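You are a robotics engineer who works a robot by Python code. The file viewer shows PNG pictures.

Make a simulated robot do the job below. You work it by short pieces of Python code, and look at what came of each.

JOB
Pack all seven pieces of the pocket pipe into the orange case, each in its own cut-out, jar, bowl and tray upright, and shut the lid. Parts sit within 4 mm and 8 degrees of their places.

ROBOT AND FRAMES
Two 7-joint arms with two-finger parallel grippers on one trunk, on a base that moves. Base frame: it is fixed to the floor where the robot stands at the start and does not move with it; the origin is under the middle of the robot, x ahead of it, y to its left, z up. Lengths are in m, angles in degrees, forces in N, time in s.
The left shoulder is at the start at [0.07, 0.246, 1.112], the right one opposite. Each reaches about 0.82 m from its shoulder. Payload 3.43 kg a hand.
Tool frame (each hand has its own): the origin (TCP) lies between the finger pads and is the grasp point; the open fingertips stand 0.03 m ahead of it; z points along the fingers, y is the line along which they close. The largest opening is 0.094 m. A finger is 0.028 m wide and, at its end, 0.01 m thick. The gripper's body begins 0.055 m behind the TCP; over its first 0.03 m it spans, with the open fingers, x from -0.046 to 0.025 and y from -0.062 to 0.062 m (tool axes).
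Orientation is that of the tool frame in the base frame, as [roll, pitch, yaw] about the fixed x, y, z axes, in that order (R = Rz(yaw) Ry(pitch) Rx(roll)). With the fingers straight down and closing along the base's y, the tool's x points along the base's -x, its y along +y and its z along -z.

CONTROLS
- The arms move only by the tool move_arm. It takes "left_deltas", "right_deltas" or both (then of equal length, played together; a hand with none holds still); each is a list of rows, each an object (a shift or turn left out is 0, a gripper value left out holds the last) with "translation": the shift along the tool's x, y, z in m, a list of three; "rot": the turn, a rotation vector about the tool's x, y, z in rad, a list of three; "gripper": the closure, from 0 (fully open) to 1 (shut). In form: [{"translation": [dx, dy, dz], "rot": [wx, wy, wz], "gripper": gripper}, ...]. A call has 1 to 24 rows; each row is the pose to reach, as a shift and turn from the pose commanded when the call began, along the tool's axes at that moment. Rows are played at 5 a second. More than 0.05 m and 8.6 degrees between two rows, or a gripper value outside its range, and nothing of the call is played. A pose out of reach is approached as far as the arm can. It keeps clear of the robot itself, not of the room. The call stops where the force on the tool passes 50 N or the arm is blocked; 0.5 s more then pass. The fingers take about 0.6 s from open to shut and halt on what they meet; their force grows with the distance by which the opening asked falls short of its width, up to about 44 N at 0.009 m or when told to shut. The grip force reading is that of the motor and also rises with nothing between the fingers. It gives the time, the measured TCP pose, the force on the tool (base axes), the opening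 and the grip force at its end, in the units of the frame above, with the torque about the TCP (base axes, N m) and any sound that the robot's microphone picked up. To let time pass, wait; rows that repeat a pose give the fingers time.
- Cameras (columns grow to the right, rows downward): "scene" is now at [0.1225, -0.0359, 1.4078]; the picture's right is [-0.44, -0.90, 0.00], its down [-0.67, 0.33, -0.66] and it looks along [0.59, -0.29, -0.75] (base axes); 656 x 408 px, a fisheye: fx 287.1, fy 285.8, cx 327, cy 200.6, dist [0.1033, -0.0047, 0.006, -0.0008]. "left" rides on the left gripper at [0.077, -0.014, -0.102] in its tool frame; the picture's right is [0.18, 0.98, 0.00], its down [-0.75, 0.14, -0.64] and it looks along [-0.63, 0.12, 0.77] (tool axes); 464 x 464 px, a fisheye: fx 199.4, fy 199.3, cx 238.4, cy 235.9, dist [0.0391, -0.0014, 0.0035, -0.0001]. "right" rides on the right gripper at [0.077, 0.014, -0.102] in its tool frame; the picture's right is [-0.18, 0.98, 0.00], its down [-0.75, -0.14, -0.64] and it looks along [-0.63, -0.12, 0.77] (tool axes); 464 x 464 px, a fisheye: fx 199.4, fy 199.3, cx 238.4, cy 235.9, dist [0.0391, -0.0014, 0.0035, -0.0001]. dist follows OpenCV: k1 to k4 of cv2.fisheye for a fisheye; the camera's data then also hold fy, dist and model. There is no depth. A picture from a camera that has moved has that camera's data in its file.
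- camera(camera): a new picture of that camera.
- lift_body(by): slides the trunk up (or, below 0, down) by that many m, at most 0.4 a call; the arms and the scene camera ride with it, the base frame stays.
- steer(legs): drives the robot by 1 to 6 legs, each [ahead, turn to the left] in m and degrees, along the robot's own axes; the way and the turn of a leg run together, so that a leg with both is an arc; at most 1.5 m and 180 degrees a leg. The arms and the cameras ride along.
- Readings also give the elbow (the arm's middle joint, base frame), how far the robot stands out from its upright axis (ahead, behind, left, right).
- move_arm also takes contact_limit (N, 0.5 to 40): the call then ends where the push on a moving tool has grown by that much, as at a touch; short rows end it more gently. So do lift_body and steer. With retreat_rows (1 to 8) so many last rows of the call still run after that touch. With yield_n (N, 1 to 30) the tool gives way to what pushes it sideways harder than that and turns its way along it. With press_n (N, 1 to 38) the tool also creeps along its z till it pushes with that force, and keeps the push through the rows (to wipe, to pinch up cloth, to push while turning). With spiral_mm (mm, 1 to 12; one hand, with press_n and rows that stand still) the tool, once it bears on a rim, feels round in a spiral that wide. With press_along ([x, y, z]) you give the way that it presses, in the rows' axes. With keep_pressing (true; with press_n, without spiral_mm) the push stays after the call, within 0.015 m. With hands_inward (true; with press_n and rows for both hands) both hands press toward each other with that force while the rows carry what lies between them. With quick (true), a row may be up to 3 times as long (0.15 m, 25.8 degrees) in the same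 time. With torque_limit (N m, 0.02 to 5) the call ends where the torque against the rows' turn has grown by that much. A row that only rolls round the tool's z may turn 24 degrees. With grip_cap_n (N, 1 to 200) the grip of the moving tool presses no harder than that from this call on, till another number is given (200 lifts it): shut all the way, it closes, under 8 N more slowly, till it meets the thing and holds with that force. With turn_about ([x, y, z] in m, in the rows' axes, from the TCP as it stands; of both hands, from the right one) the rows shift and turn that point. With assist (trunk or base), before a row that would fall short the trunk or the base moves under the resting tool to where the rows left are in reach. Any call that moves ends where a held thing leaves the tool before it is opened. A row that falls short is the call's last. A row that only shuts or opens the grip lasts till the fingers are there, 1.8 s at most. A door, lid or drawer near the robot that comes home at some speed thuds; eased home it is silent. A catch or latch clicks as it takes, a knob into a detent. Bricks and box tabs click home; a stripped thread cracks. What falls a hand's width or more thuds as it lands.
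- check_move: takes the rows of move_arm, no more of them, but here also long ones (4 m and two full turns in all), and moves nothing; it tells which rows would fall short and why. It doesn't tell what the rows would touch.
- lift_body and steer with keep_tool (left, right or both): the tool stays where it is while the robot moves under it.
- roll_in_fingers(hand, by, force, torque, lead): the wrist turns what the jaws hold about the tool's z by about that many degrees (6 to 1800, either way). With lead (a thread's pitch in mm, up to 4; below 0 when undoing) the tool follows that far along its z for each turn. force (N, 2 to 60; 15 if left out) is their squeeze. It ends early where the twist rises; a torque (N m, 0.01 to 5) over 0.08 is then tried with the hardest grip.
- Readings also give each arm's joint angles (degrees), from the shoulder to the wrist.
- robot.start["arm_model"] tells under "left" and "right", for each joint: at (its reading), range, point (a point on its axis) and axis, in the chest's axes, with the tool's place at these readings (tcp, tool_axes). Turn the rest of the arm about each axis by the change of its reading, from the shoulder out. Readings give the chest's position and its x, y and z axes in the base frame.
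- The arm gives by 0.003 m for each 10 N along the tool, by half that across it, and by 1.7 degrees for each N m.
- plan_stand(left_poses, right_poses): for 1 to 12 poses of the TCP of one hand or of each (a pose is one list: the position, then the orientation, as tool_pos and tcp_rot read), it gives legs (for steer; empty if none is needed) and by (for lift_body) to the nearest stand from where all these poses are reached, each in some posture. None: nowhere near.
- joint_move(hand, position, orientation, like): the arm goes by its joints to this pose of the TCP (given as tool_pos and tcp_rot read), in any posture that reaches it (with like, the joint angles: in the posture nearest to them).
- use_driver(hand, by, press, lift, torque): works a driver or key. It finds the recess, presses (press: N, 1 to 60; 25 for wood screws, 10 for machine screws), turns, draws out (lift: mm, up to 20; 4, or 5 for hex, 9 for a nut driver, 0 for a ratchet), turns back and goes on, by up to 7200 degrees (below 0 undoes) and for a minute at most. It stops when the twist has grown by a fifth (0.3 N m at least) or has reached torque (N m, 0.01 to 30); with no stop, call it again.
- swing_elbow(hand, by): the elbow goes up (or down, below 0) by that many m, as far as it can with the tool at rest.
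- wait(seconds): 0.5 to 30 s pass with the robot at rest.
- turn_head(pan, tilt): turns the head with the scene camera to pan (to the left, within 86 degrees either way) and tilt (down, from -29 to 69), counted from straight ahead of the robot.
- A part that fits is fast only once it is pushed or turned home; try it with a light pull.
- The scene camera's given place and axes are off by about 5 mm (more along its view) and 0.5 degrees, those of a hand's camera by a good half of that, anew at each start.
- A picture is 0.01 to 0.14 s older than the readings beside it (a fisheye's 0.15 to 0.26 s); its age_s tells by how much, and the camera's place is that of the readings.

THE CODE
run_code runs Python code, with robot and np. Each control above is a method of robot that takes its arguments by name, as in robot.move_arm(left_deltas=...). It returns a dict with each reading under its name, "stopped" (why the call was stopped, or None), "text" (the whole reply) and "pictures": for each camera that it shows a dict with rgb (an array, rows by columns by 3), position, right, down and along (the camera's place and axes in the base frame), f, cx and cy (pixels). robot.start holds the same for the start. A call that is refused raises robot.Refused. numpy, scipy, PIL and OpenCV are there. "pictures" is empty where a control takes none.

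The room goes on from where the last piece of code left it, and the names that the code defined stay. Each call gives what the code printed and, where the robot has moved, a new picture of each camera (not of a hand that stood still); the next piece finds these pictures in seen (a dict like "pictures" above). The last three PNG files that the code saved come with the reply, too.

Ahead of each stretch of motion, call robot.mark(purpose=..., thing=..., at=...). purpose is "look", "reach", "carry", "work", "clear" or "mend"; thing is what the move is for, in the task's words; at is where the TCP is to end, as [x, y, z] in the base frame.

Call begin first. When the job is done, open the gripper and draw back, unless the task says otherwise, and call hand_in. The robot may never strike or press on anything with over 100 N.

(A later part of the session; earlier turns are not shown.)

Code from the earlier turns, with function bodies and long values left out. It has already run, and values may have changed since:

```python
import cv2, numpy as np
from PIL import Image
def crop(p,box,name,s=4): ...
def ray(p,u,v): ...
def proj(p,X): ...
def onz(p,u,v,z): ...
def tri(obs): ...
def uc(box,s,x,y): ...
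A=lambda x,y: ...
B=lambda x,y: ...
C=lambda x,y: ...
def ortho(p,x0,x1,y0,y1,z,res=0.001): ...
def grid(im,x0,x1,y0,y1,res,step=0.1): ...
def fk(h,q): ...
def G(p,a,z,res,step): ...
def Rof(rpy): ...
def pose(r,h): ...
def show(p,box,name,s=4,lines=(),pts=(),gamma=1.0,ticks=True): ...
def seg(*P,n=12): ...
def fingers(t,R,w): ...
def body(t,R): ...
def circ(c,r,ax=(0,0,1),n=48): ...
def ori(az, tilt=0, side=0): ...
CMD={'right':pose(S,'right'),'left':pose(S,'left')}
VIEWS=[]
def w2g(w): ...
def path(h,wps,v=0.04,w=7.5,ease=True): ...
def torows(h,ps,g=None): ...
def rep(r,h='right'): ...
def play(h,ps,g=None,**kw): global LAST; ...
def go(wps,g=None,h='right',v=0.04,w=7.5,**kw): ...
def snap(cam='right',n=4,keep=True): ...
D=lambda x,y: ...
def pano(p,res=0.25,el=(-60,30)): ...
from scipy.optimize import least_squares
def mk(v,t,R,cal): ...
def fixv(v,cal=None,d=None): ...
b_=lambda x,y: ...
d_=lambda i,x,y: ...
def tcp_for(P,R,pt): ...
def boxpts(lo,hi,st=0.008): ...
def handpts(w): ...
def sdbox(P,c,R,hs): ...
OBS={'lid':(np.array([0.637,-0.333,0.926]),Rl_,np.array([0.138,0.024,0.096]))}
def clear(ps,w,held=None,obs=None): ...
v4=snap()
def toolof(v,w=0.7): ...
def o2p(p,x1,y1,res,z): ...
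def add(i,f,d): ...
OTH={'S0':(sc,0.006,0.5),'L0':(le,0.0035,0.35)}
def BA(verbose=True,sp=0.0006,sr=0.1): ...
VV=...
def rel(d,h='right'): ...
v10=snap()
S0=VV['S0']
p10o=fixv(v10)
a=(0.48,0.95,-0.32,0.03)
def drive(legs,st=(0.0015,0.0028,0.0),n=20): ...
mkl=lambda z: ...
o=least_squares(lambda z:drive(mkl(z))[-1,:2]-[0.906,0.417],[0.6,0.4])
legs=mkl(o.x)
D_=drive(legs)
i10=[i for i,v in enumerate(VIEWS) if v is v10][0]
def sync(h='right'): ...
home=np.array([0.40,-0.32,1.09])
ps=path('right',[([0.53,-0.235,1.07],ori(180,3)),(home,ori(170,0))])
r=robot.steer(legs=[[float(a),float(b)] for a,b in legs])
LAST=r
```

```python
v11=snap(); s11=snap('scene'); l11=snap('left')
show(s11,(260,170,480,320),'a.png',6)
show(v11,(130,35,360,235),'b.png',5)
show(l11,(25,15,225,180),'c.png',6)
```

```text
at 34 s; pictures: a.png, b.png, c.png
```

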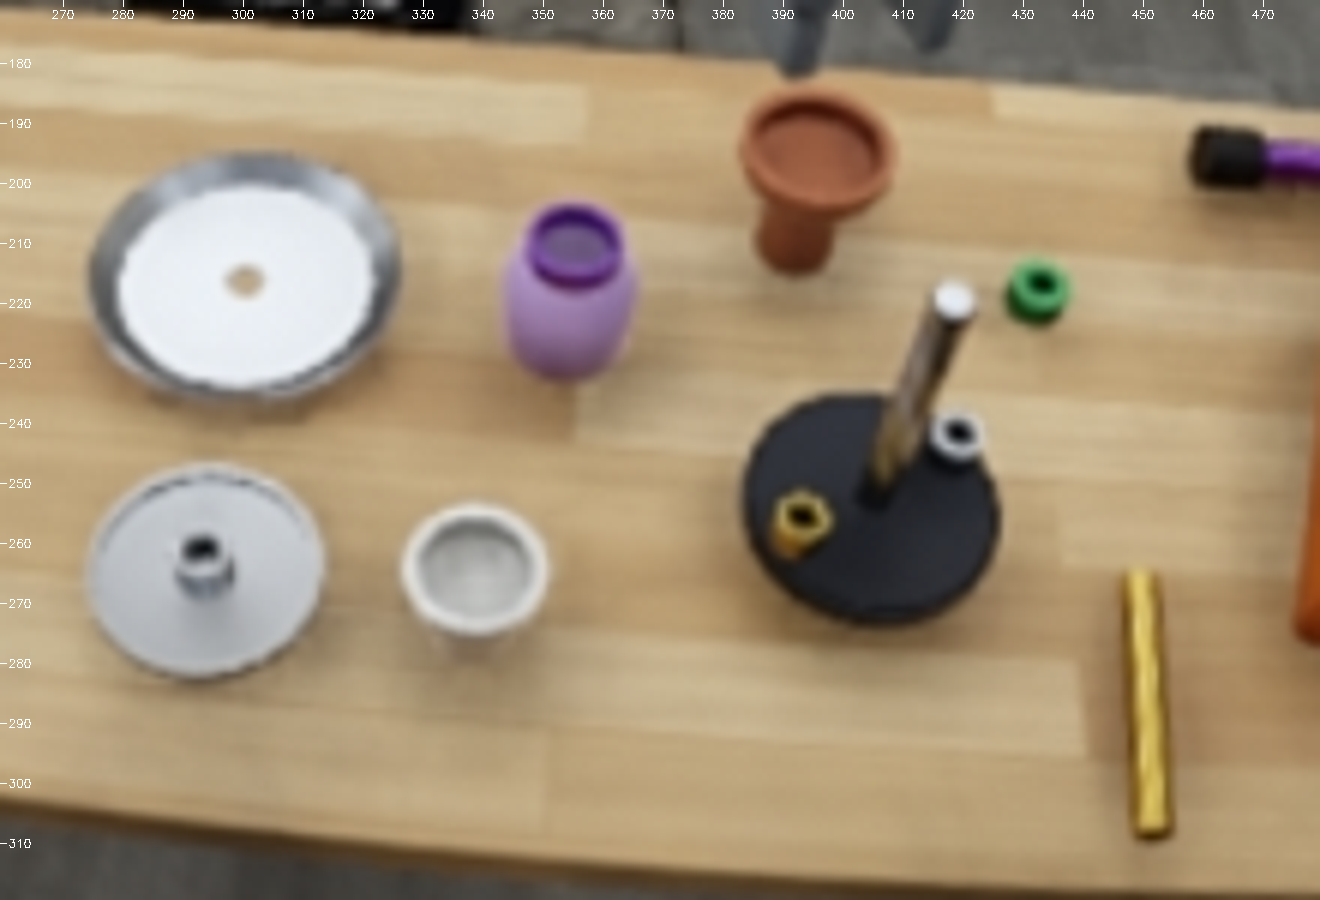

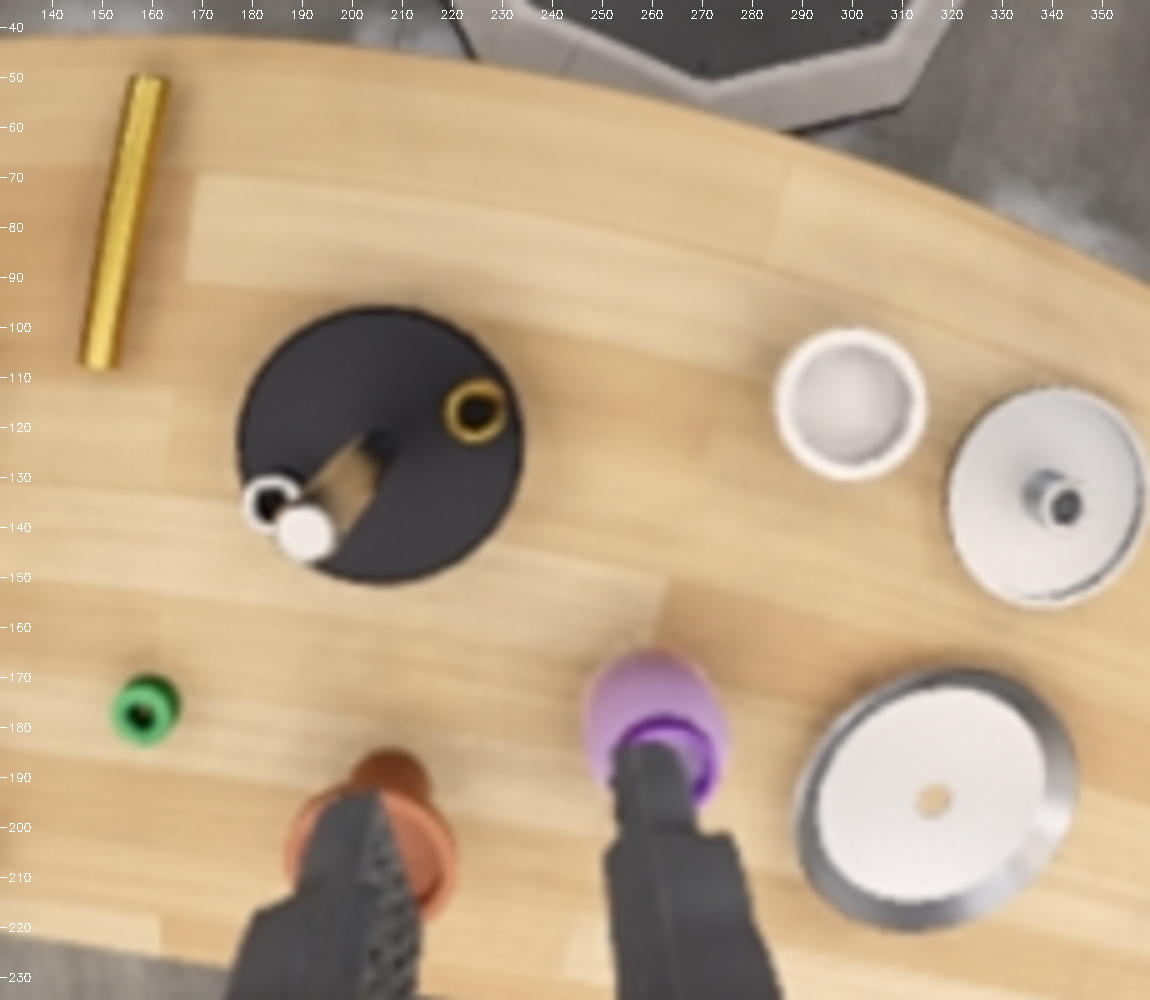

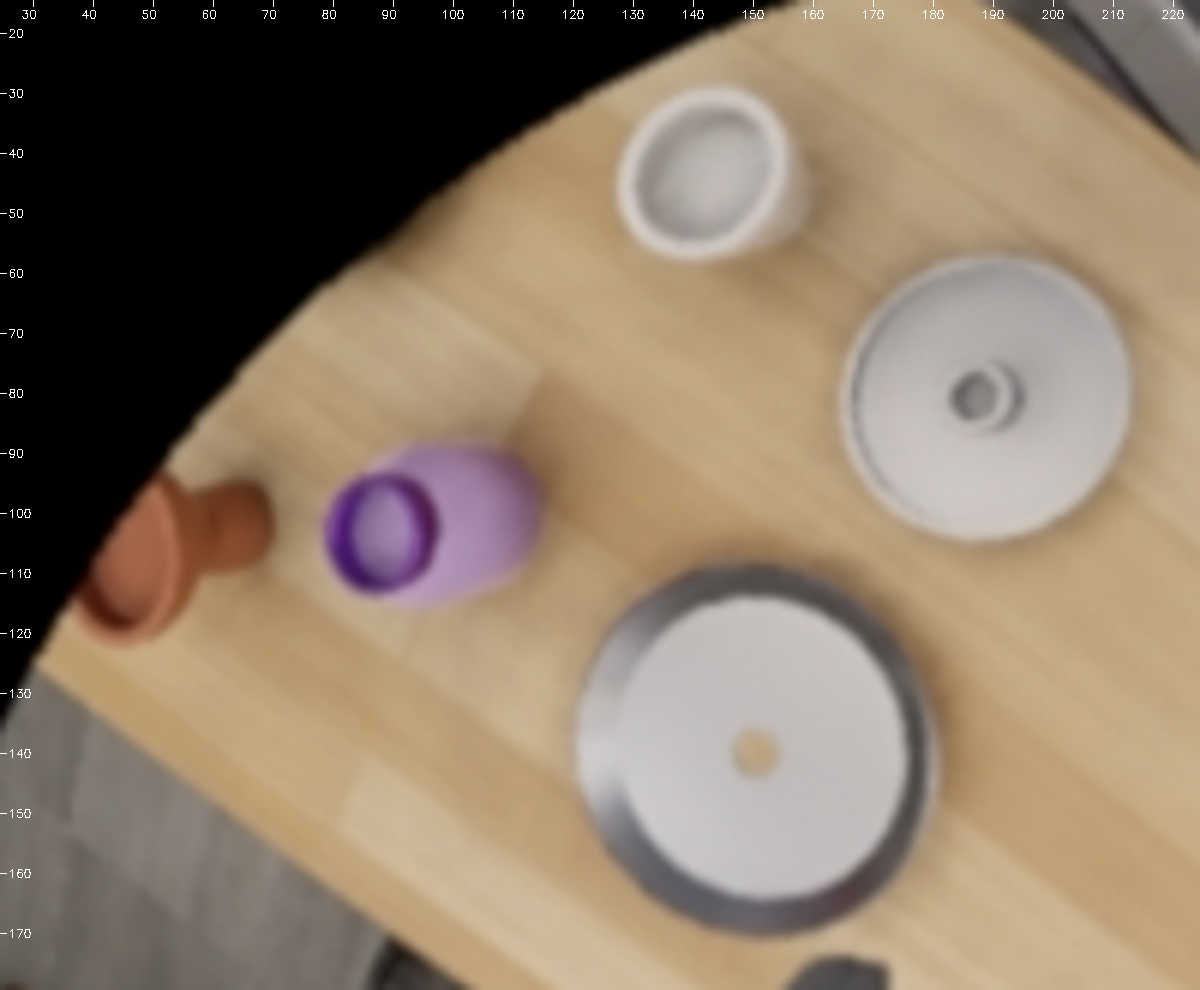

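```python
def idx(v): return [i for i,w in enumerate(VIEWS) if w is v][0]
i11=idx(v11)
OTH['S1']=(s11,0.007,0.6); OTH['L1']=(l11,0.005,0.4); OTH['R11']=(fixv(v11),0.003,0.3)
fS=lambda x,y:uc((260,170),6,x,y); fR=lambda x,y:uc((130,35),5,x,y); fL=lambda x,y:uc((25,15),6,x,y)
add('S1',fS,dict(o_dish=(245,281),o_knob=(201,550),o_white=(475,569),o_jar=(575,241),o_post=(954,300),o_green=(1041,284),o_tubeA=(1152,833),o_tubeB=(1140,575),o_clay=(817,148),o_gport=(802,516),wood2=(577,441)))
add('R11',fR,dict(o_dish=(934,801),o_knob=(1064,506),o_white=(851,404),o_post=(306,534),o_green=(142,715),o_tubeA=(151,77),o_tubeB=(100,368),o_gport=(476,412),wood2=(668,581)))
add('L1',fL,dict(o_dish=(756,753),o_knob=(974,397),o_white=(704,173),o_jar=(378,535),wood2=(543,373)))
add(i10,lambda x,y:uc((110,20),4,x,y),dict(o_green=(539,908),o_tubeA=(985,703),o_tubeB=(776,773)))
add('S0',lambda x,y:uc((170,85),9,x,y),dict(o_green=(952,519),o_tubeA=(407,893),o_tubeB=(683,754),o_clay=(815,274),o_gport=(441,511),o_jar=(547,252)))
CAL,XX,VV=BA(verbose=('o_','wood','f_','r_'),sp=0.0012,sr=0.15)
def dia(n,p,f,a,b):
    z=XX[n][2]; print(n,'dia',np.linalg.norm(onz(p,*f(*a),z)-onz(p,*f(*b),z)))
S1=VV['S1']
dia('o_dish',S1,fS,(88,280),(402,268)); dia('o_white',S1,fS,(401,569),(550,569)); dia('o_clay',S1,fS,(740,148),(895,155)); dia('o_jar',S1,fS,(526,243),(624,243)); dia('o_green',VV['R11'],fR,(110,715),(174,715))
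print('tray',np.linalg.norm(onz(S1,*fS(86,575),.803)-onz(S1,*fS(327,565),.803)),'clay foot',np.linalg.norm(onz(S1,*fS(755,240),.797)-onz(S1,*fS(834,245),.797)),'jar body',np.linalg.norm(onz(S1,*fS(502,295),.83)-onz(S1,*fS(637,295),.83)))
show(v4,(325,235,370,275),'a.png',16)
```

```text
cal mm [ 2.5342  5.4278 -5.4972] deg [-0.3375 -0.1463 -0.1474] sd [0.8616 0.5493 1.3051] [0.1604 0.1673 0.1479] ex [ 0.0001  0.0012 -0.0001  0.0239 -0.0648  0.0401  0.022 ] cost 73.19451212361814
wood1 [ 0.6172 -0.4481  0.7966] [0.8 0.9 1.4] [0.5, 1.0, 0.3, 0.4]
f_hubFL [ 0.7534 -0.1204  0.8381] [1.5 0.9 1.5] [0.1, 0.1, 0.3, 0.2]
f_hubFR [ 0.7537 -0.1546  0.8381] [1.4 0.8 1.5] [0.2, 0.2, 0.4, 0.1]
f_hubNL [ 0.7213 -0.1207  0.8381] [1.4 0.9 1.5] [0.1, 0.4, 0.6]
f_hubNR [ 0.7218 -0.1547  0.8381] [1.3 0.8 1.5] [0.1, 0.2, 0.3]
f_s2FL [ 0.6237 -0.1719  0.8382] [1.1 0.7 1.5] [0.2, 0.2, 0.1, 0.1, 0.2]
f_s2FR [ 0.624  -0.19    0.8381] [1.1 0.7 1.5] [0.3, 0.1, 0.4, 0.2, 0.2]
f_bowl [ 0.6161 -0.2393  0.8381] [1.1 0.7 1.5] [0.4, 0.3, 0.1, 0.1, 0.5]
r_small [ 0.7243 -0.2179  0.8307] [1.8 0.8 2.3] [0.1, 0.2, 0.2, 0.1]
r_big [ 0.6892 -0.2182  0.8307] [1.5 0.7 2.3] [0.2, 0.1, 0.3, 0.1, 0.1]
f_notchFR [ 0.5934 -0.1561  0.8382] [1.1 0.8 1.5] [0.2, 0.3, 0.2]
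f_s2NL [ 0.511  -0.1738  0.8382] [1.1 0.8 1.5] [0.3, 0.2, 0.4, 0.1]
f_s2NR [ 0.5112 -0.1916  0.8381] [1.1 0.8 1.5] [0.1, 0.2, 0.1, 0.2]
f_stNL [ 0.5514 -0.1278  0.8382] [1.1 0.9 1.5] [0.4, 0.2, 0.2, 0.3]
f_stNR [ 0.5516 -0.1517  0.8381] [1.1 0.8 1.5] [0.3, 0.1, 0.9, 0.3]
f_jar [ 0.5413 -0.2368  0.8381] [1.1 0.8 1.5] [0.1, 0.1, 0.1]
o_dish [ 1.2311 -0.0897  0.8004] [2.9 2.  2.6] [0.3, 0.1, 0.2]
o_knob [1.1749 0.0476 0.8183] [2.6 1.8 2.3] [0.2, 0.2, 0.0]
o_white [1.0716 0.0226 0.8442] [2.3 1.6 1.9] [0.1, 0.2, 0.1]
o_jar [ 1.0926 -0.1229  0.8638] [2.3 1.7 2. ] [0.3, 0.2, 0.3]
o_post [ 0.9447 -0.0808  0.9539] [1.9 1.7 3. ] [0.1, 0.1]
o_green [ 0.9022 -0.2267  0.8148] [2.  1.2 2.1] [0.4, 0.1, 0.5, 0.3]
o_tubeA [0.8043 0.006  0.8091] [1.7 1.3 2. ] [0.3, 0.2, 0.2, 0.8]
o_tubeB [ 0.8318 -0.1002  0.8088] [1.8 1.1 2. ] [0.2, 0.2, 0.2, 0.4]
o_clay [ 1.0156 -0.215   0.8655] [2.3 1.8 2.3] [0.2, 0.2]
o_gport [ 0.9678 -0.0493  0.8432] [2.1 1.3 2.1] [0.2, 0.1, 0.2]
wood2 [ 1.0674 -0.0748  0.7966] [2.3 1.6 1.4] [0.4, 0.3, 0.0]
0 [ 0.2 -0.4 -0.1] [ 0.02 -0.06  0.15]
1 [-0.2 -0.3  0.8] [-0.04  0.11 -0.05]
10 [1.1 1.2 0.3] [ 0.01 -0.14 -0.06]
2 [ 0.3 -0.4 -0.2] [-0.    0.03 -0.07]
3 [ 0.2  0.4 -0.9] [-0.01 -0.03  0.02]
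4 [-2.8 -0.4  2.9] [-0.03  0.07  0.15]
5 [-0.2  0.  -1.7] [ 0.02 -0.02 -0.1 ]
L0 [ 3.   2.1 -1. ] [0.09 0.03 0.18]
L1 [ 4.1 -0.5 -1.3] [ 0.01 -0.17  0.13]
R11 [-3.2 -1.2  0.6] [-0.08  0.    0.01]
S0 [ 7.7  0.3 -1.4] [ 0.26  0.31 -0.37]
S1 [ 2.7 -4.1 -4.9] [ 0.03  0.05 -0.04]
o_dish dia 0.14116215208586252
o_white dia 0.05451336246746114
o_clay dia 0.06796671695063411
o_jar dia 0.04007040599923337
o_green dia 0.029354244778369298
tray 0.0951844711269449 clay foot 0.037026090681020224 jar body 0.05717746685450154
at 34 s; pictures: a.png
```

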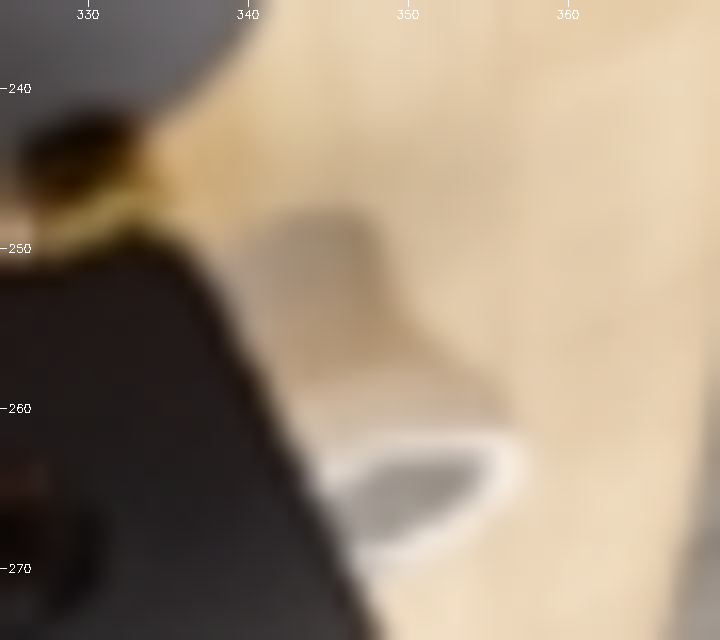

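```python
OBS['post']=(np.array([0.945,-0.081,0.877]),np.eye(3),np.array([0.01,0.01,0.08]))
OBS['stand']=(np.array([0.945,-0.081,0.822]),np.eye(3),np.array([0.052,0.052,0.025]))
OBS['clay']=(np.array([1.0156,-0.215,0.832]),np.eye(3),np.array([0.033,0.033,0.035]))
ZT=0.797
tc=(XX['o_tubeA']+XX['o_tubeB'])/2
sync()
ps=path('right',[([0.86,-0.05,1.01],ori(112)),([tc[0],tc[1],0.895],ori(104.5))]); clear(ps,0.034)
ck=robot.check_move(right_deltas=torows('right',ps+[(np.array([tc[0],tc[1],0.83]),ori(104.5))]))['text']; print(ck)
if 'every row' in ck:
    robot.mark(purpose='reach',thing='gold tube of the pipe',at=[tc[0],tc[1],0.830])
    r=play('right',ps)
    v12=snap(); p=fixv(v12)
    a=(0.70,0.95,-0.2,0.06)
    Image.fromarray(grid(ortho(p,*a,0.804,0.00025),*a,0.00025,0.05)).save('a.png')
```

```text
lid [298, 276, 261, 251, 244, 234, 225, 215, 210]
post [96, 84, 68, 55, 52, 60, 69, 57, 58]
stand [206, 194, 177, 157, 135, 110, 82, 56, 48]
clay [204, 202, 204, 200, 195, 190, 186, 184, 178]
right hand would fall short: row 6, 7, 8, 9, 10 (row 6: joint 4 at its end (1 is at the shoulder); short by 0.011 m and 1.0 degrees; the last pose is in reach with the trunk moved by 0.05 m; with assist the robot looks for a place from which the rows are in reach)
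at 34 s; pictures: scene
```

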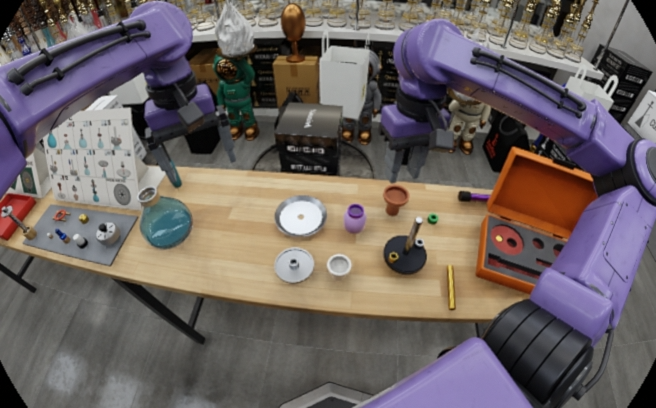

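```python
robot.mark(purpose='reach',thing='gold tube of the pipe',at=[tc[0],tc[1],0.830])
r=robot.lift_body(by=0.11,keep_tool='right'); LAST=r; rep(r); sync(); sync('left')
ps=path('right',[([0.87,-0.088,1.02],ori(114)),([0.826,-0.075,0.94],ori(106)),([tc[0],tc[1],0.89],ori(104.5))]); clear(ps,0.034)
ck=robot.check_move(right_deltas=torows('right',ps+[(np.array([tc[0],tc[1],0.83]),ori(104.5))]))['text']; print(ck)
if 'every row' in ck:
    r=play('right',ps)
    v12=snap(); p=fixv(v12)
    a=(0.70,0.95,-0.2,0.06)
    Image.fromarray(grid(ortho(p,*a,0.804,0.00025),*a,0.00025,0.05)).save('a.png')
```

```text
t 36.1 stopped: None | pos [1.0051, -0.0767, 1.0867] rot [179.7, 0.2, 131.3] F [0.0, 0.3, 0.0] T [0.01, -0.04, -0.01] w 0.034 gf 0.1
   q [141.9, 78.4, 45.1, 125.8, -43.9, -108.8, 88.7] elbow [0.6666, -0.0767, 1.2716] base [0.8886, 0.4146, -38.3] chest [0.8889, 0.4174, 1.2229]
lid [291, 260, 235, 218, 208, 198, 195, 202, 209]
post [95, 82, 65, 49, 50, 60, 61, 56, 58]
stand [205, 192, 175, 154, 130, 99, 72, 52, 47]
clay [199, 193, 186, 177, 171, 167, 167, 176, 176]
every row is in reach
t 38.3 stopped: None | pos [0.8196, -0.0498, 0.8916] rot [-179.9, -0.2, 104.8] F [-0.5, 0.0, 0.1] T [0.01, 0.01, -0.02] w 0.034 gf 0.1
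   q [119.0, 138.2, 40.0, 140.1, -91.3, -108.1, 83.3] elbow [0.5329, 0.1223, 1.1049] base [0.8886, 0.4146, -38.3] chest [0.889, 0.4173, 1.2226]
   extra {"right joints allow a turn about the tool's z of": [80.0, -250.0]}
   err mm [ 1.5 -2.7  1.6] deg [0.17 0.15 0.3 ]
at 38 s; pictures: scene, right, left, a.png
```

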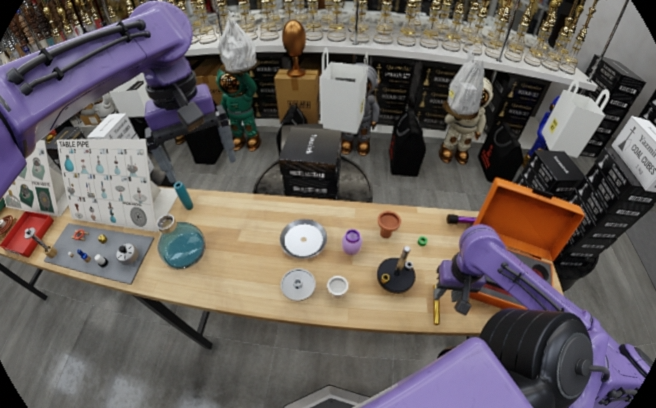

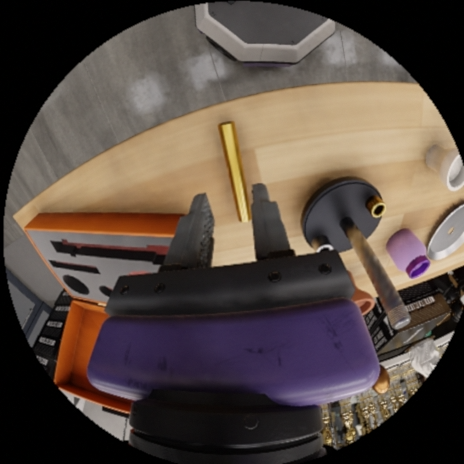

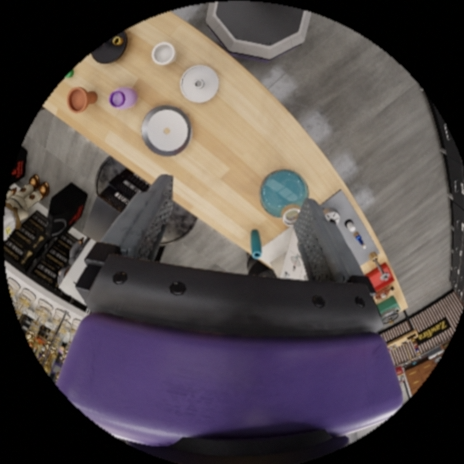

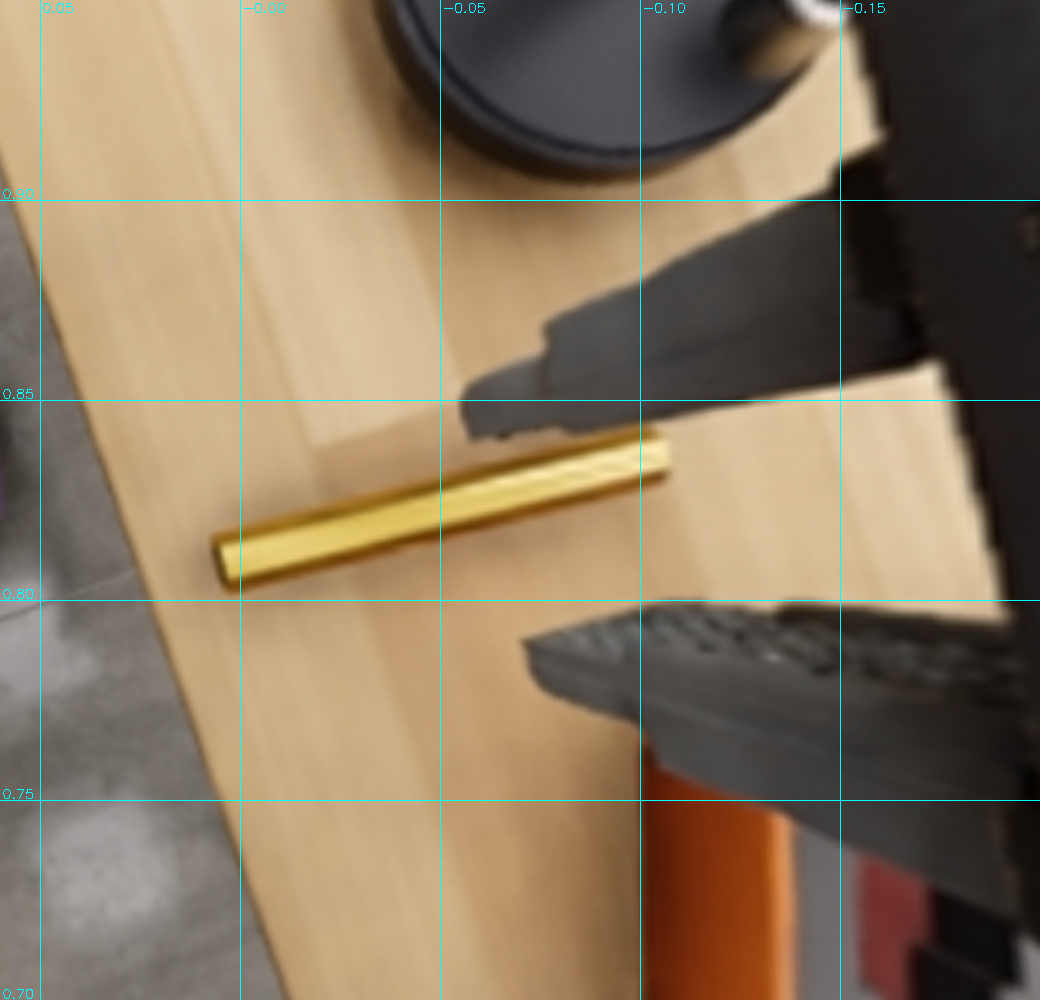

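```python
def off(h='right'): return CMD[h][0]-pose(LAST,h)[0]
def Rfix(R,h='right'): return CMD[h][1]@pose(LAST,h)[1].T@R
o_=off(); Rg=Rfix(ori(104.4))
r=go([(np.array([0.8232,-0.0509,0.86])+o_,Rg),(np.array([0.8232,-0.0509,0.8305])+o_,Rg)],w2g(0.028),v=0.016)
v13=snap(); p=fixv(v13)
a=(0.70,0.95,-0.2,0.06)
Image.fromarray(grid(ortho(p,*a,0.804,0.00025),*a,0.00025,0.05)).save('a.png')
def align(pa,pb,a,z,mask=None,res=0.0005,mode=cv2.MOTION_AFFINE):
    def prep(p):
        im=ortho(p,*a,z,res).astype(np.float32); hsv=cv2.cvtColor(im.astype(np.uint8),cv2.COLOR_RGB2HSV)
        m=((hsv[...,0]>12)&(hsv[...,0]<23)&(hsv[...,1]>30)&(hsv[...,1]<125)&(hsv[...,2]>140)).astype(np.uint8)
        m=cv2.erode(m,np.ones((15,15))); g=im[...,2]/(im[...,0]+1)
        g=(g-cv2.GaussianBlur(g*m,(0,0),10)/(cv2.GaussianBlur(m.astype(np.float32),(0,0),10)+1e-6))*m
        return cv2.GaussianBlur(g,(0,0),2),m
    A_,ma=prep(pa); B_,mb=prep(pb); c=np.array(A_.shape[::-1])/2
    def f(x):
        M=cv2.getRotationMatrix2D(tuple(c),x[2],1+x[3]/100); M[:,2]+=x[:2]
        W=cv2.warpAffine(B_,M,A_.shape[::-1],flags=cv2.INTER_CUBIC); m=cv2.warpAffine(mb.astype(np.float32),M,A_.shape[::-1])*ma
        return -np.sum(A_*W*m)/np.sqrt(np.sum(A_*A_*m)*np.sum(W*W*m))
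    from scipy.optimize import minimize
    o=minimize(f,np.zeros(4),method='Powell'); return o.x,o.fun
print(align(fixv(v12),p,(0.70,1.0,-0.15,0.08),0.797))
s13=snap('scene'); show(s13,(0,130,170,290),'b.png',6)
```

```text
t 39.7 stopped: None | pos [0.822, -0.05, 0.8308] rot [-179.9, 0.3, 104.3] F [-0.2, -0.7, 0.0] T [0.04, -0.02, 0.02] w 0.0301 gf 0.0
   q [117.7, 131.2, 29.7, 132.6, -103.4, -91.3, 80.5] elbow [0.5351, 0.0939, 1.1168] base [0.8886, 0.4146, -38.3] chest [0.8889, 0.4173, 1.2225]
   extra {"right joints allow a turn about the tool's z of": [90.0, -260.0]}
   err mm [ 0.3 -1.8  1.9] deg [-0.15  0.17  0.2 ]
(array([-0.5489, -2.5469,  0.1153,  0.4121]), np.float32(-0.93804634))
at 40 s; pictures: scene, right, a.png, b.png
```

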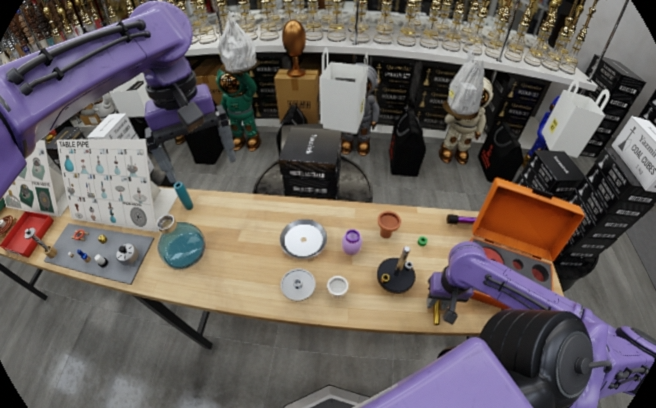

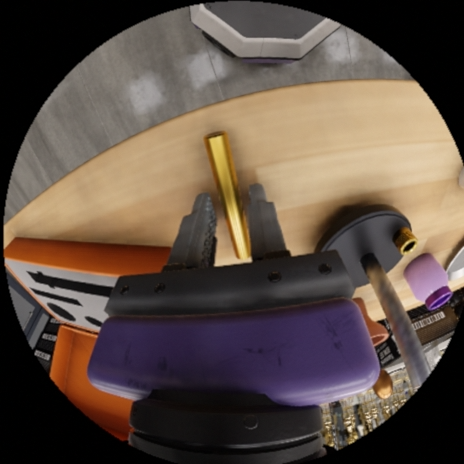

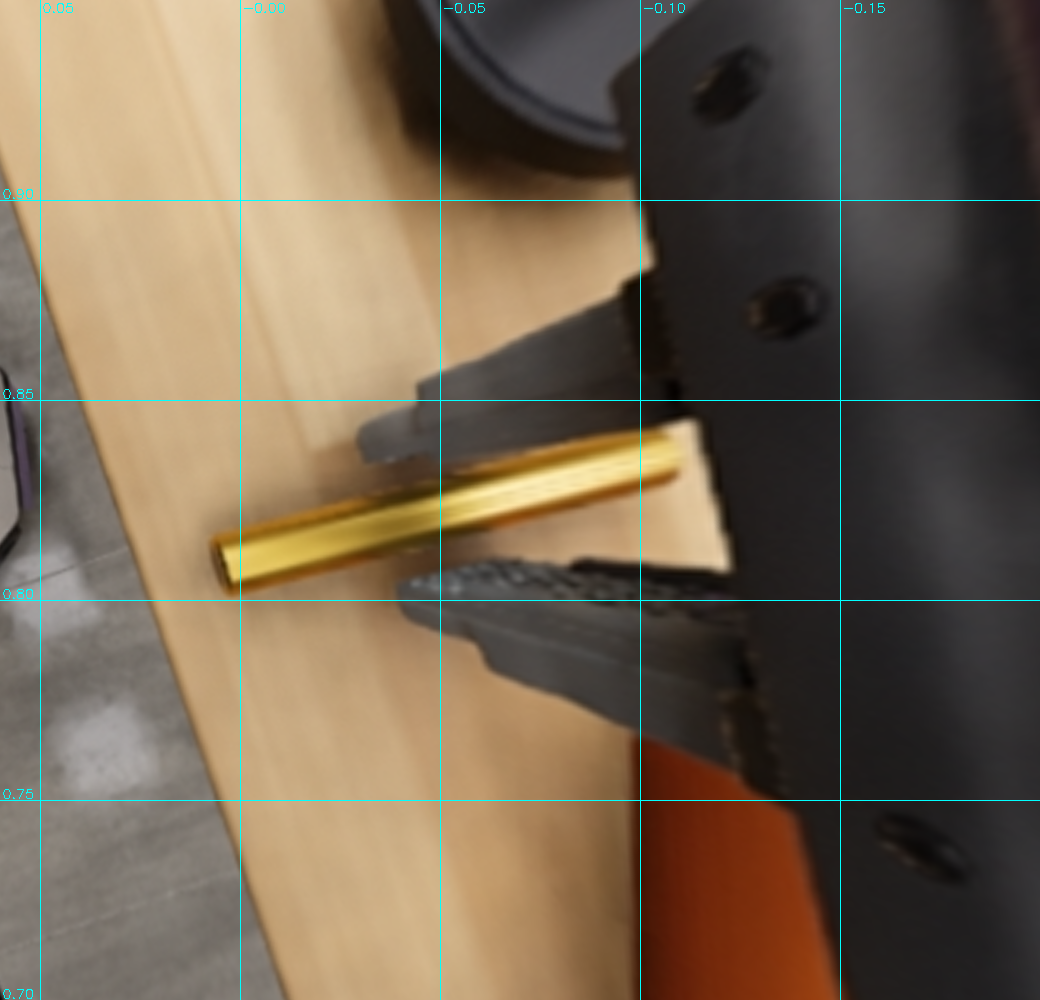

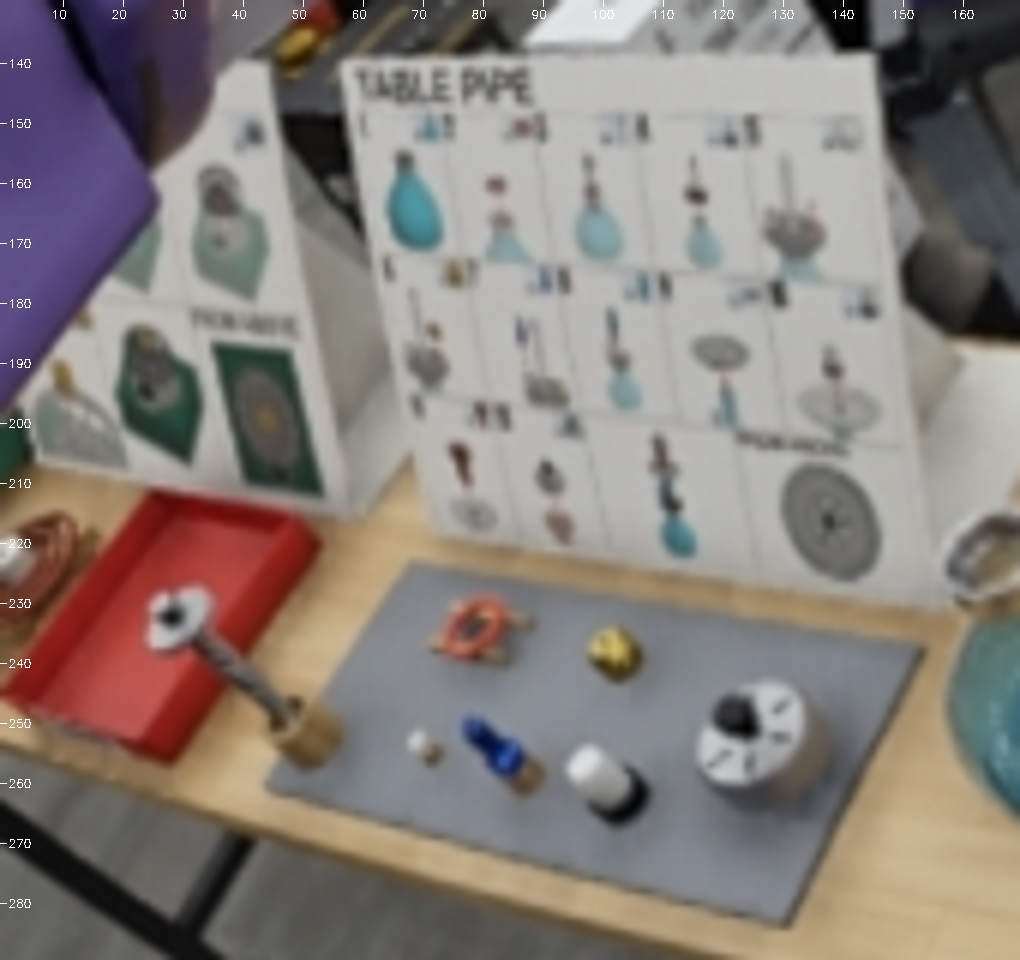

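```python
r=play('right',[rel([0.001,0,-0.0003])]*3,1.0,grip_cap_n=25)
vg=snap(keep=False)
if 0.008<r['right_width']<0.018:
    sync(); t0=CMD['right'][0]
    ps=path('right',[(t0+[0,-0.004,0.045],None),([0.77,-0.10,0.925],ori(128)),([0.66,-0.16,0.935],ori(164)),([0.570,-0.183,0.905],ori(180.9))])
    clear(ps,0.014,boxpts([-.056,-.007,.02],[.056,.007,.034]))
    ck=robot.check_move(right_deltas=torows('right',ps))['text']; print(ck)
    if 'every row' in ck:
        robot.mark(purpose='carry',thing='gold tube of the pipe',at=[0.570,-0.183,0.870])
        r=play('right',ps)
        v14=snap(); p=fixv(v14)
        a=(0.47,0.80,-0.32,-0.08)
        Image.fromarray(grid(ortho(p,*a,0.8382,0.0003),*a,0.0003,0.05)).save('a.png')
        Image.fromarray(np.hstack([show(v,(180,115,290,275),None,6) for v in (vg,v14)])).save('b.png')
```

```text
t 40.9 stopped: None | pos [0.8239, -0.0501, 0.8305] rot [180.0, 0.3, 104.3] F [0.1, 0.8, 0.6] T [0.0, 0.01, 0.0] w 0.0145 gf 22.8
   q [117.9, 131.0, 29.5, 132.5, -103.4, -91.2, 80.6] elbow [0.5334, 0.0945, 1.1177] base [0.8886, 0.4146, -38.3] chest [0.8889, 0.4175, 1.2225]
   extra {'left_mean force': [-0.22, 0.06, -0.12], 'right_mean force': [0.26, 0.22, 0.76], "right joints allow a turn about the tool's z of": [90.0, -260.0]}
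   err mm [ 1.2 -1.9  1.9] deg [-0.12  0.07  0.2 ]
lid [187, 183, 174, 160, 148, 138, 131, 121, 110, 101, 91, 81, 76]
post [52, 52, 64, 86, 109, 130, 154, 179, 204, 232, 264, 300, 320]
stand [43, 47, 57, 77, 94, 109, 126, 144, 165, 189, 218, 252, 271]
clay [156, 155, 156, 166, 179, 192, 207, 225, 245, 270, 300, 336, 356]
every row is in reach
t 44.0 stopped: None | pos [0.5689, -0.1798, 0.9051] rot [179.8, 0.0, -179.5] F [-1.3, 0.0, 0.0] T [0.01, 0.02, 0.0] w 0.0144 gf 22.7
   q [101.0, 139.5, 68.1, 101.1, -73.6, -92.7, -46.9] elbow [0.5071, 0.1404, 1.1766] base [0.8886, 0.4146, -38.3] chest [0.8887, 0.4172, 1.2225]
   extra {"right joints allow a turn about the tool's z of": [230.0, -130.0]}
   err mm [-1.1  3.2  0.1] deg [ 0.2  0.  -0.4]
at 44 s; pictures: scene, right, a.png, b.png
```

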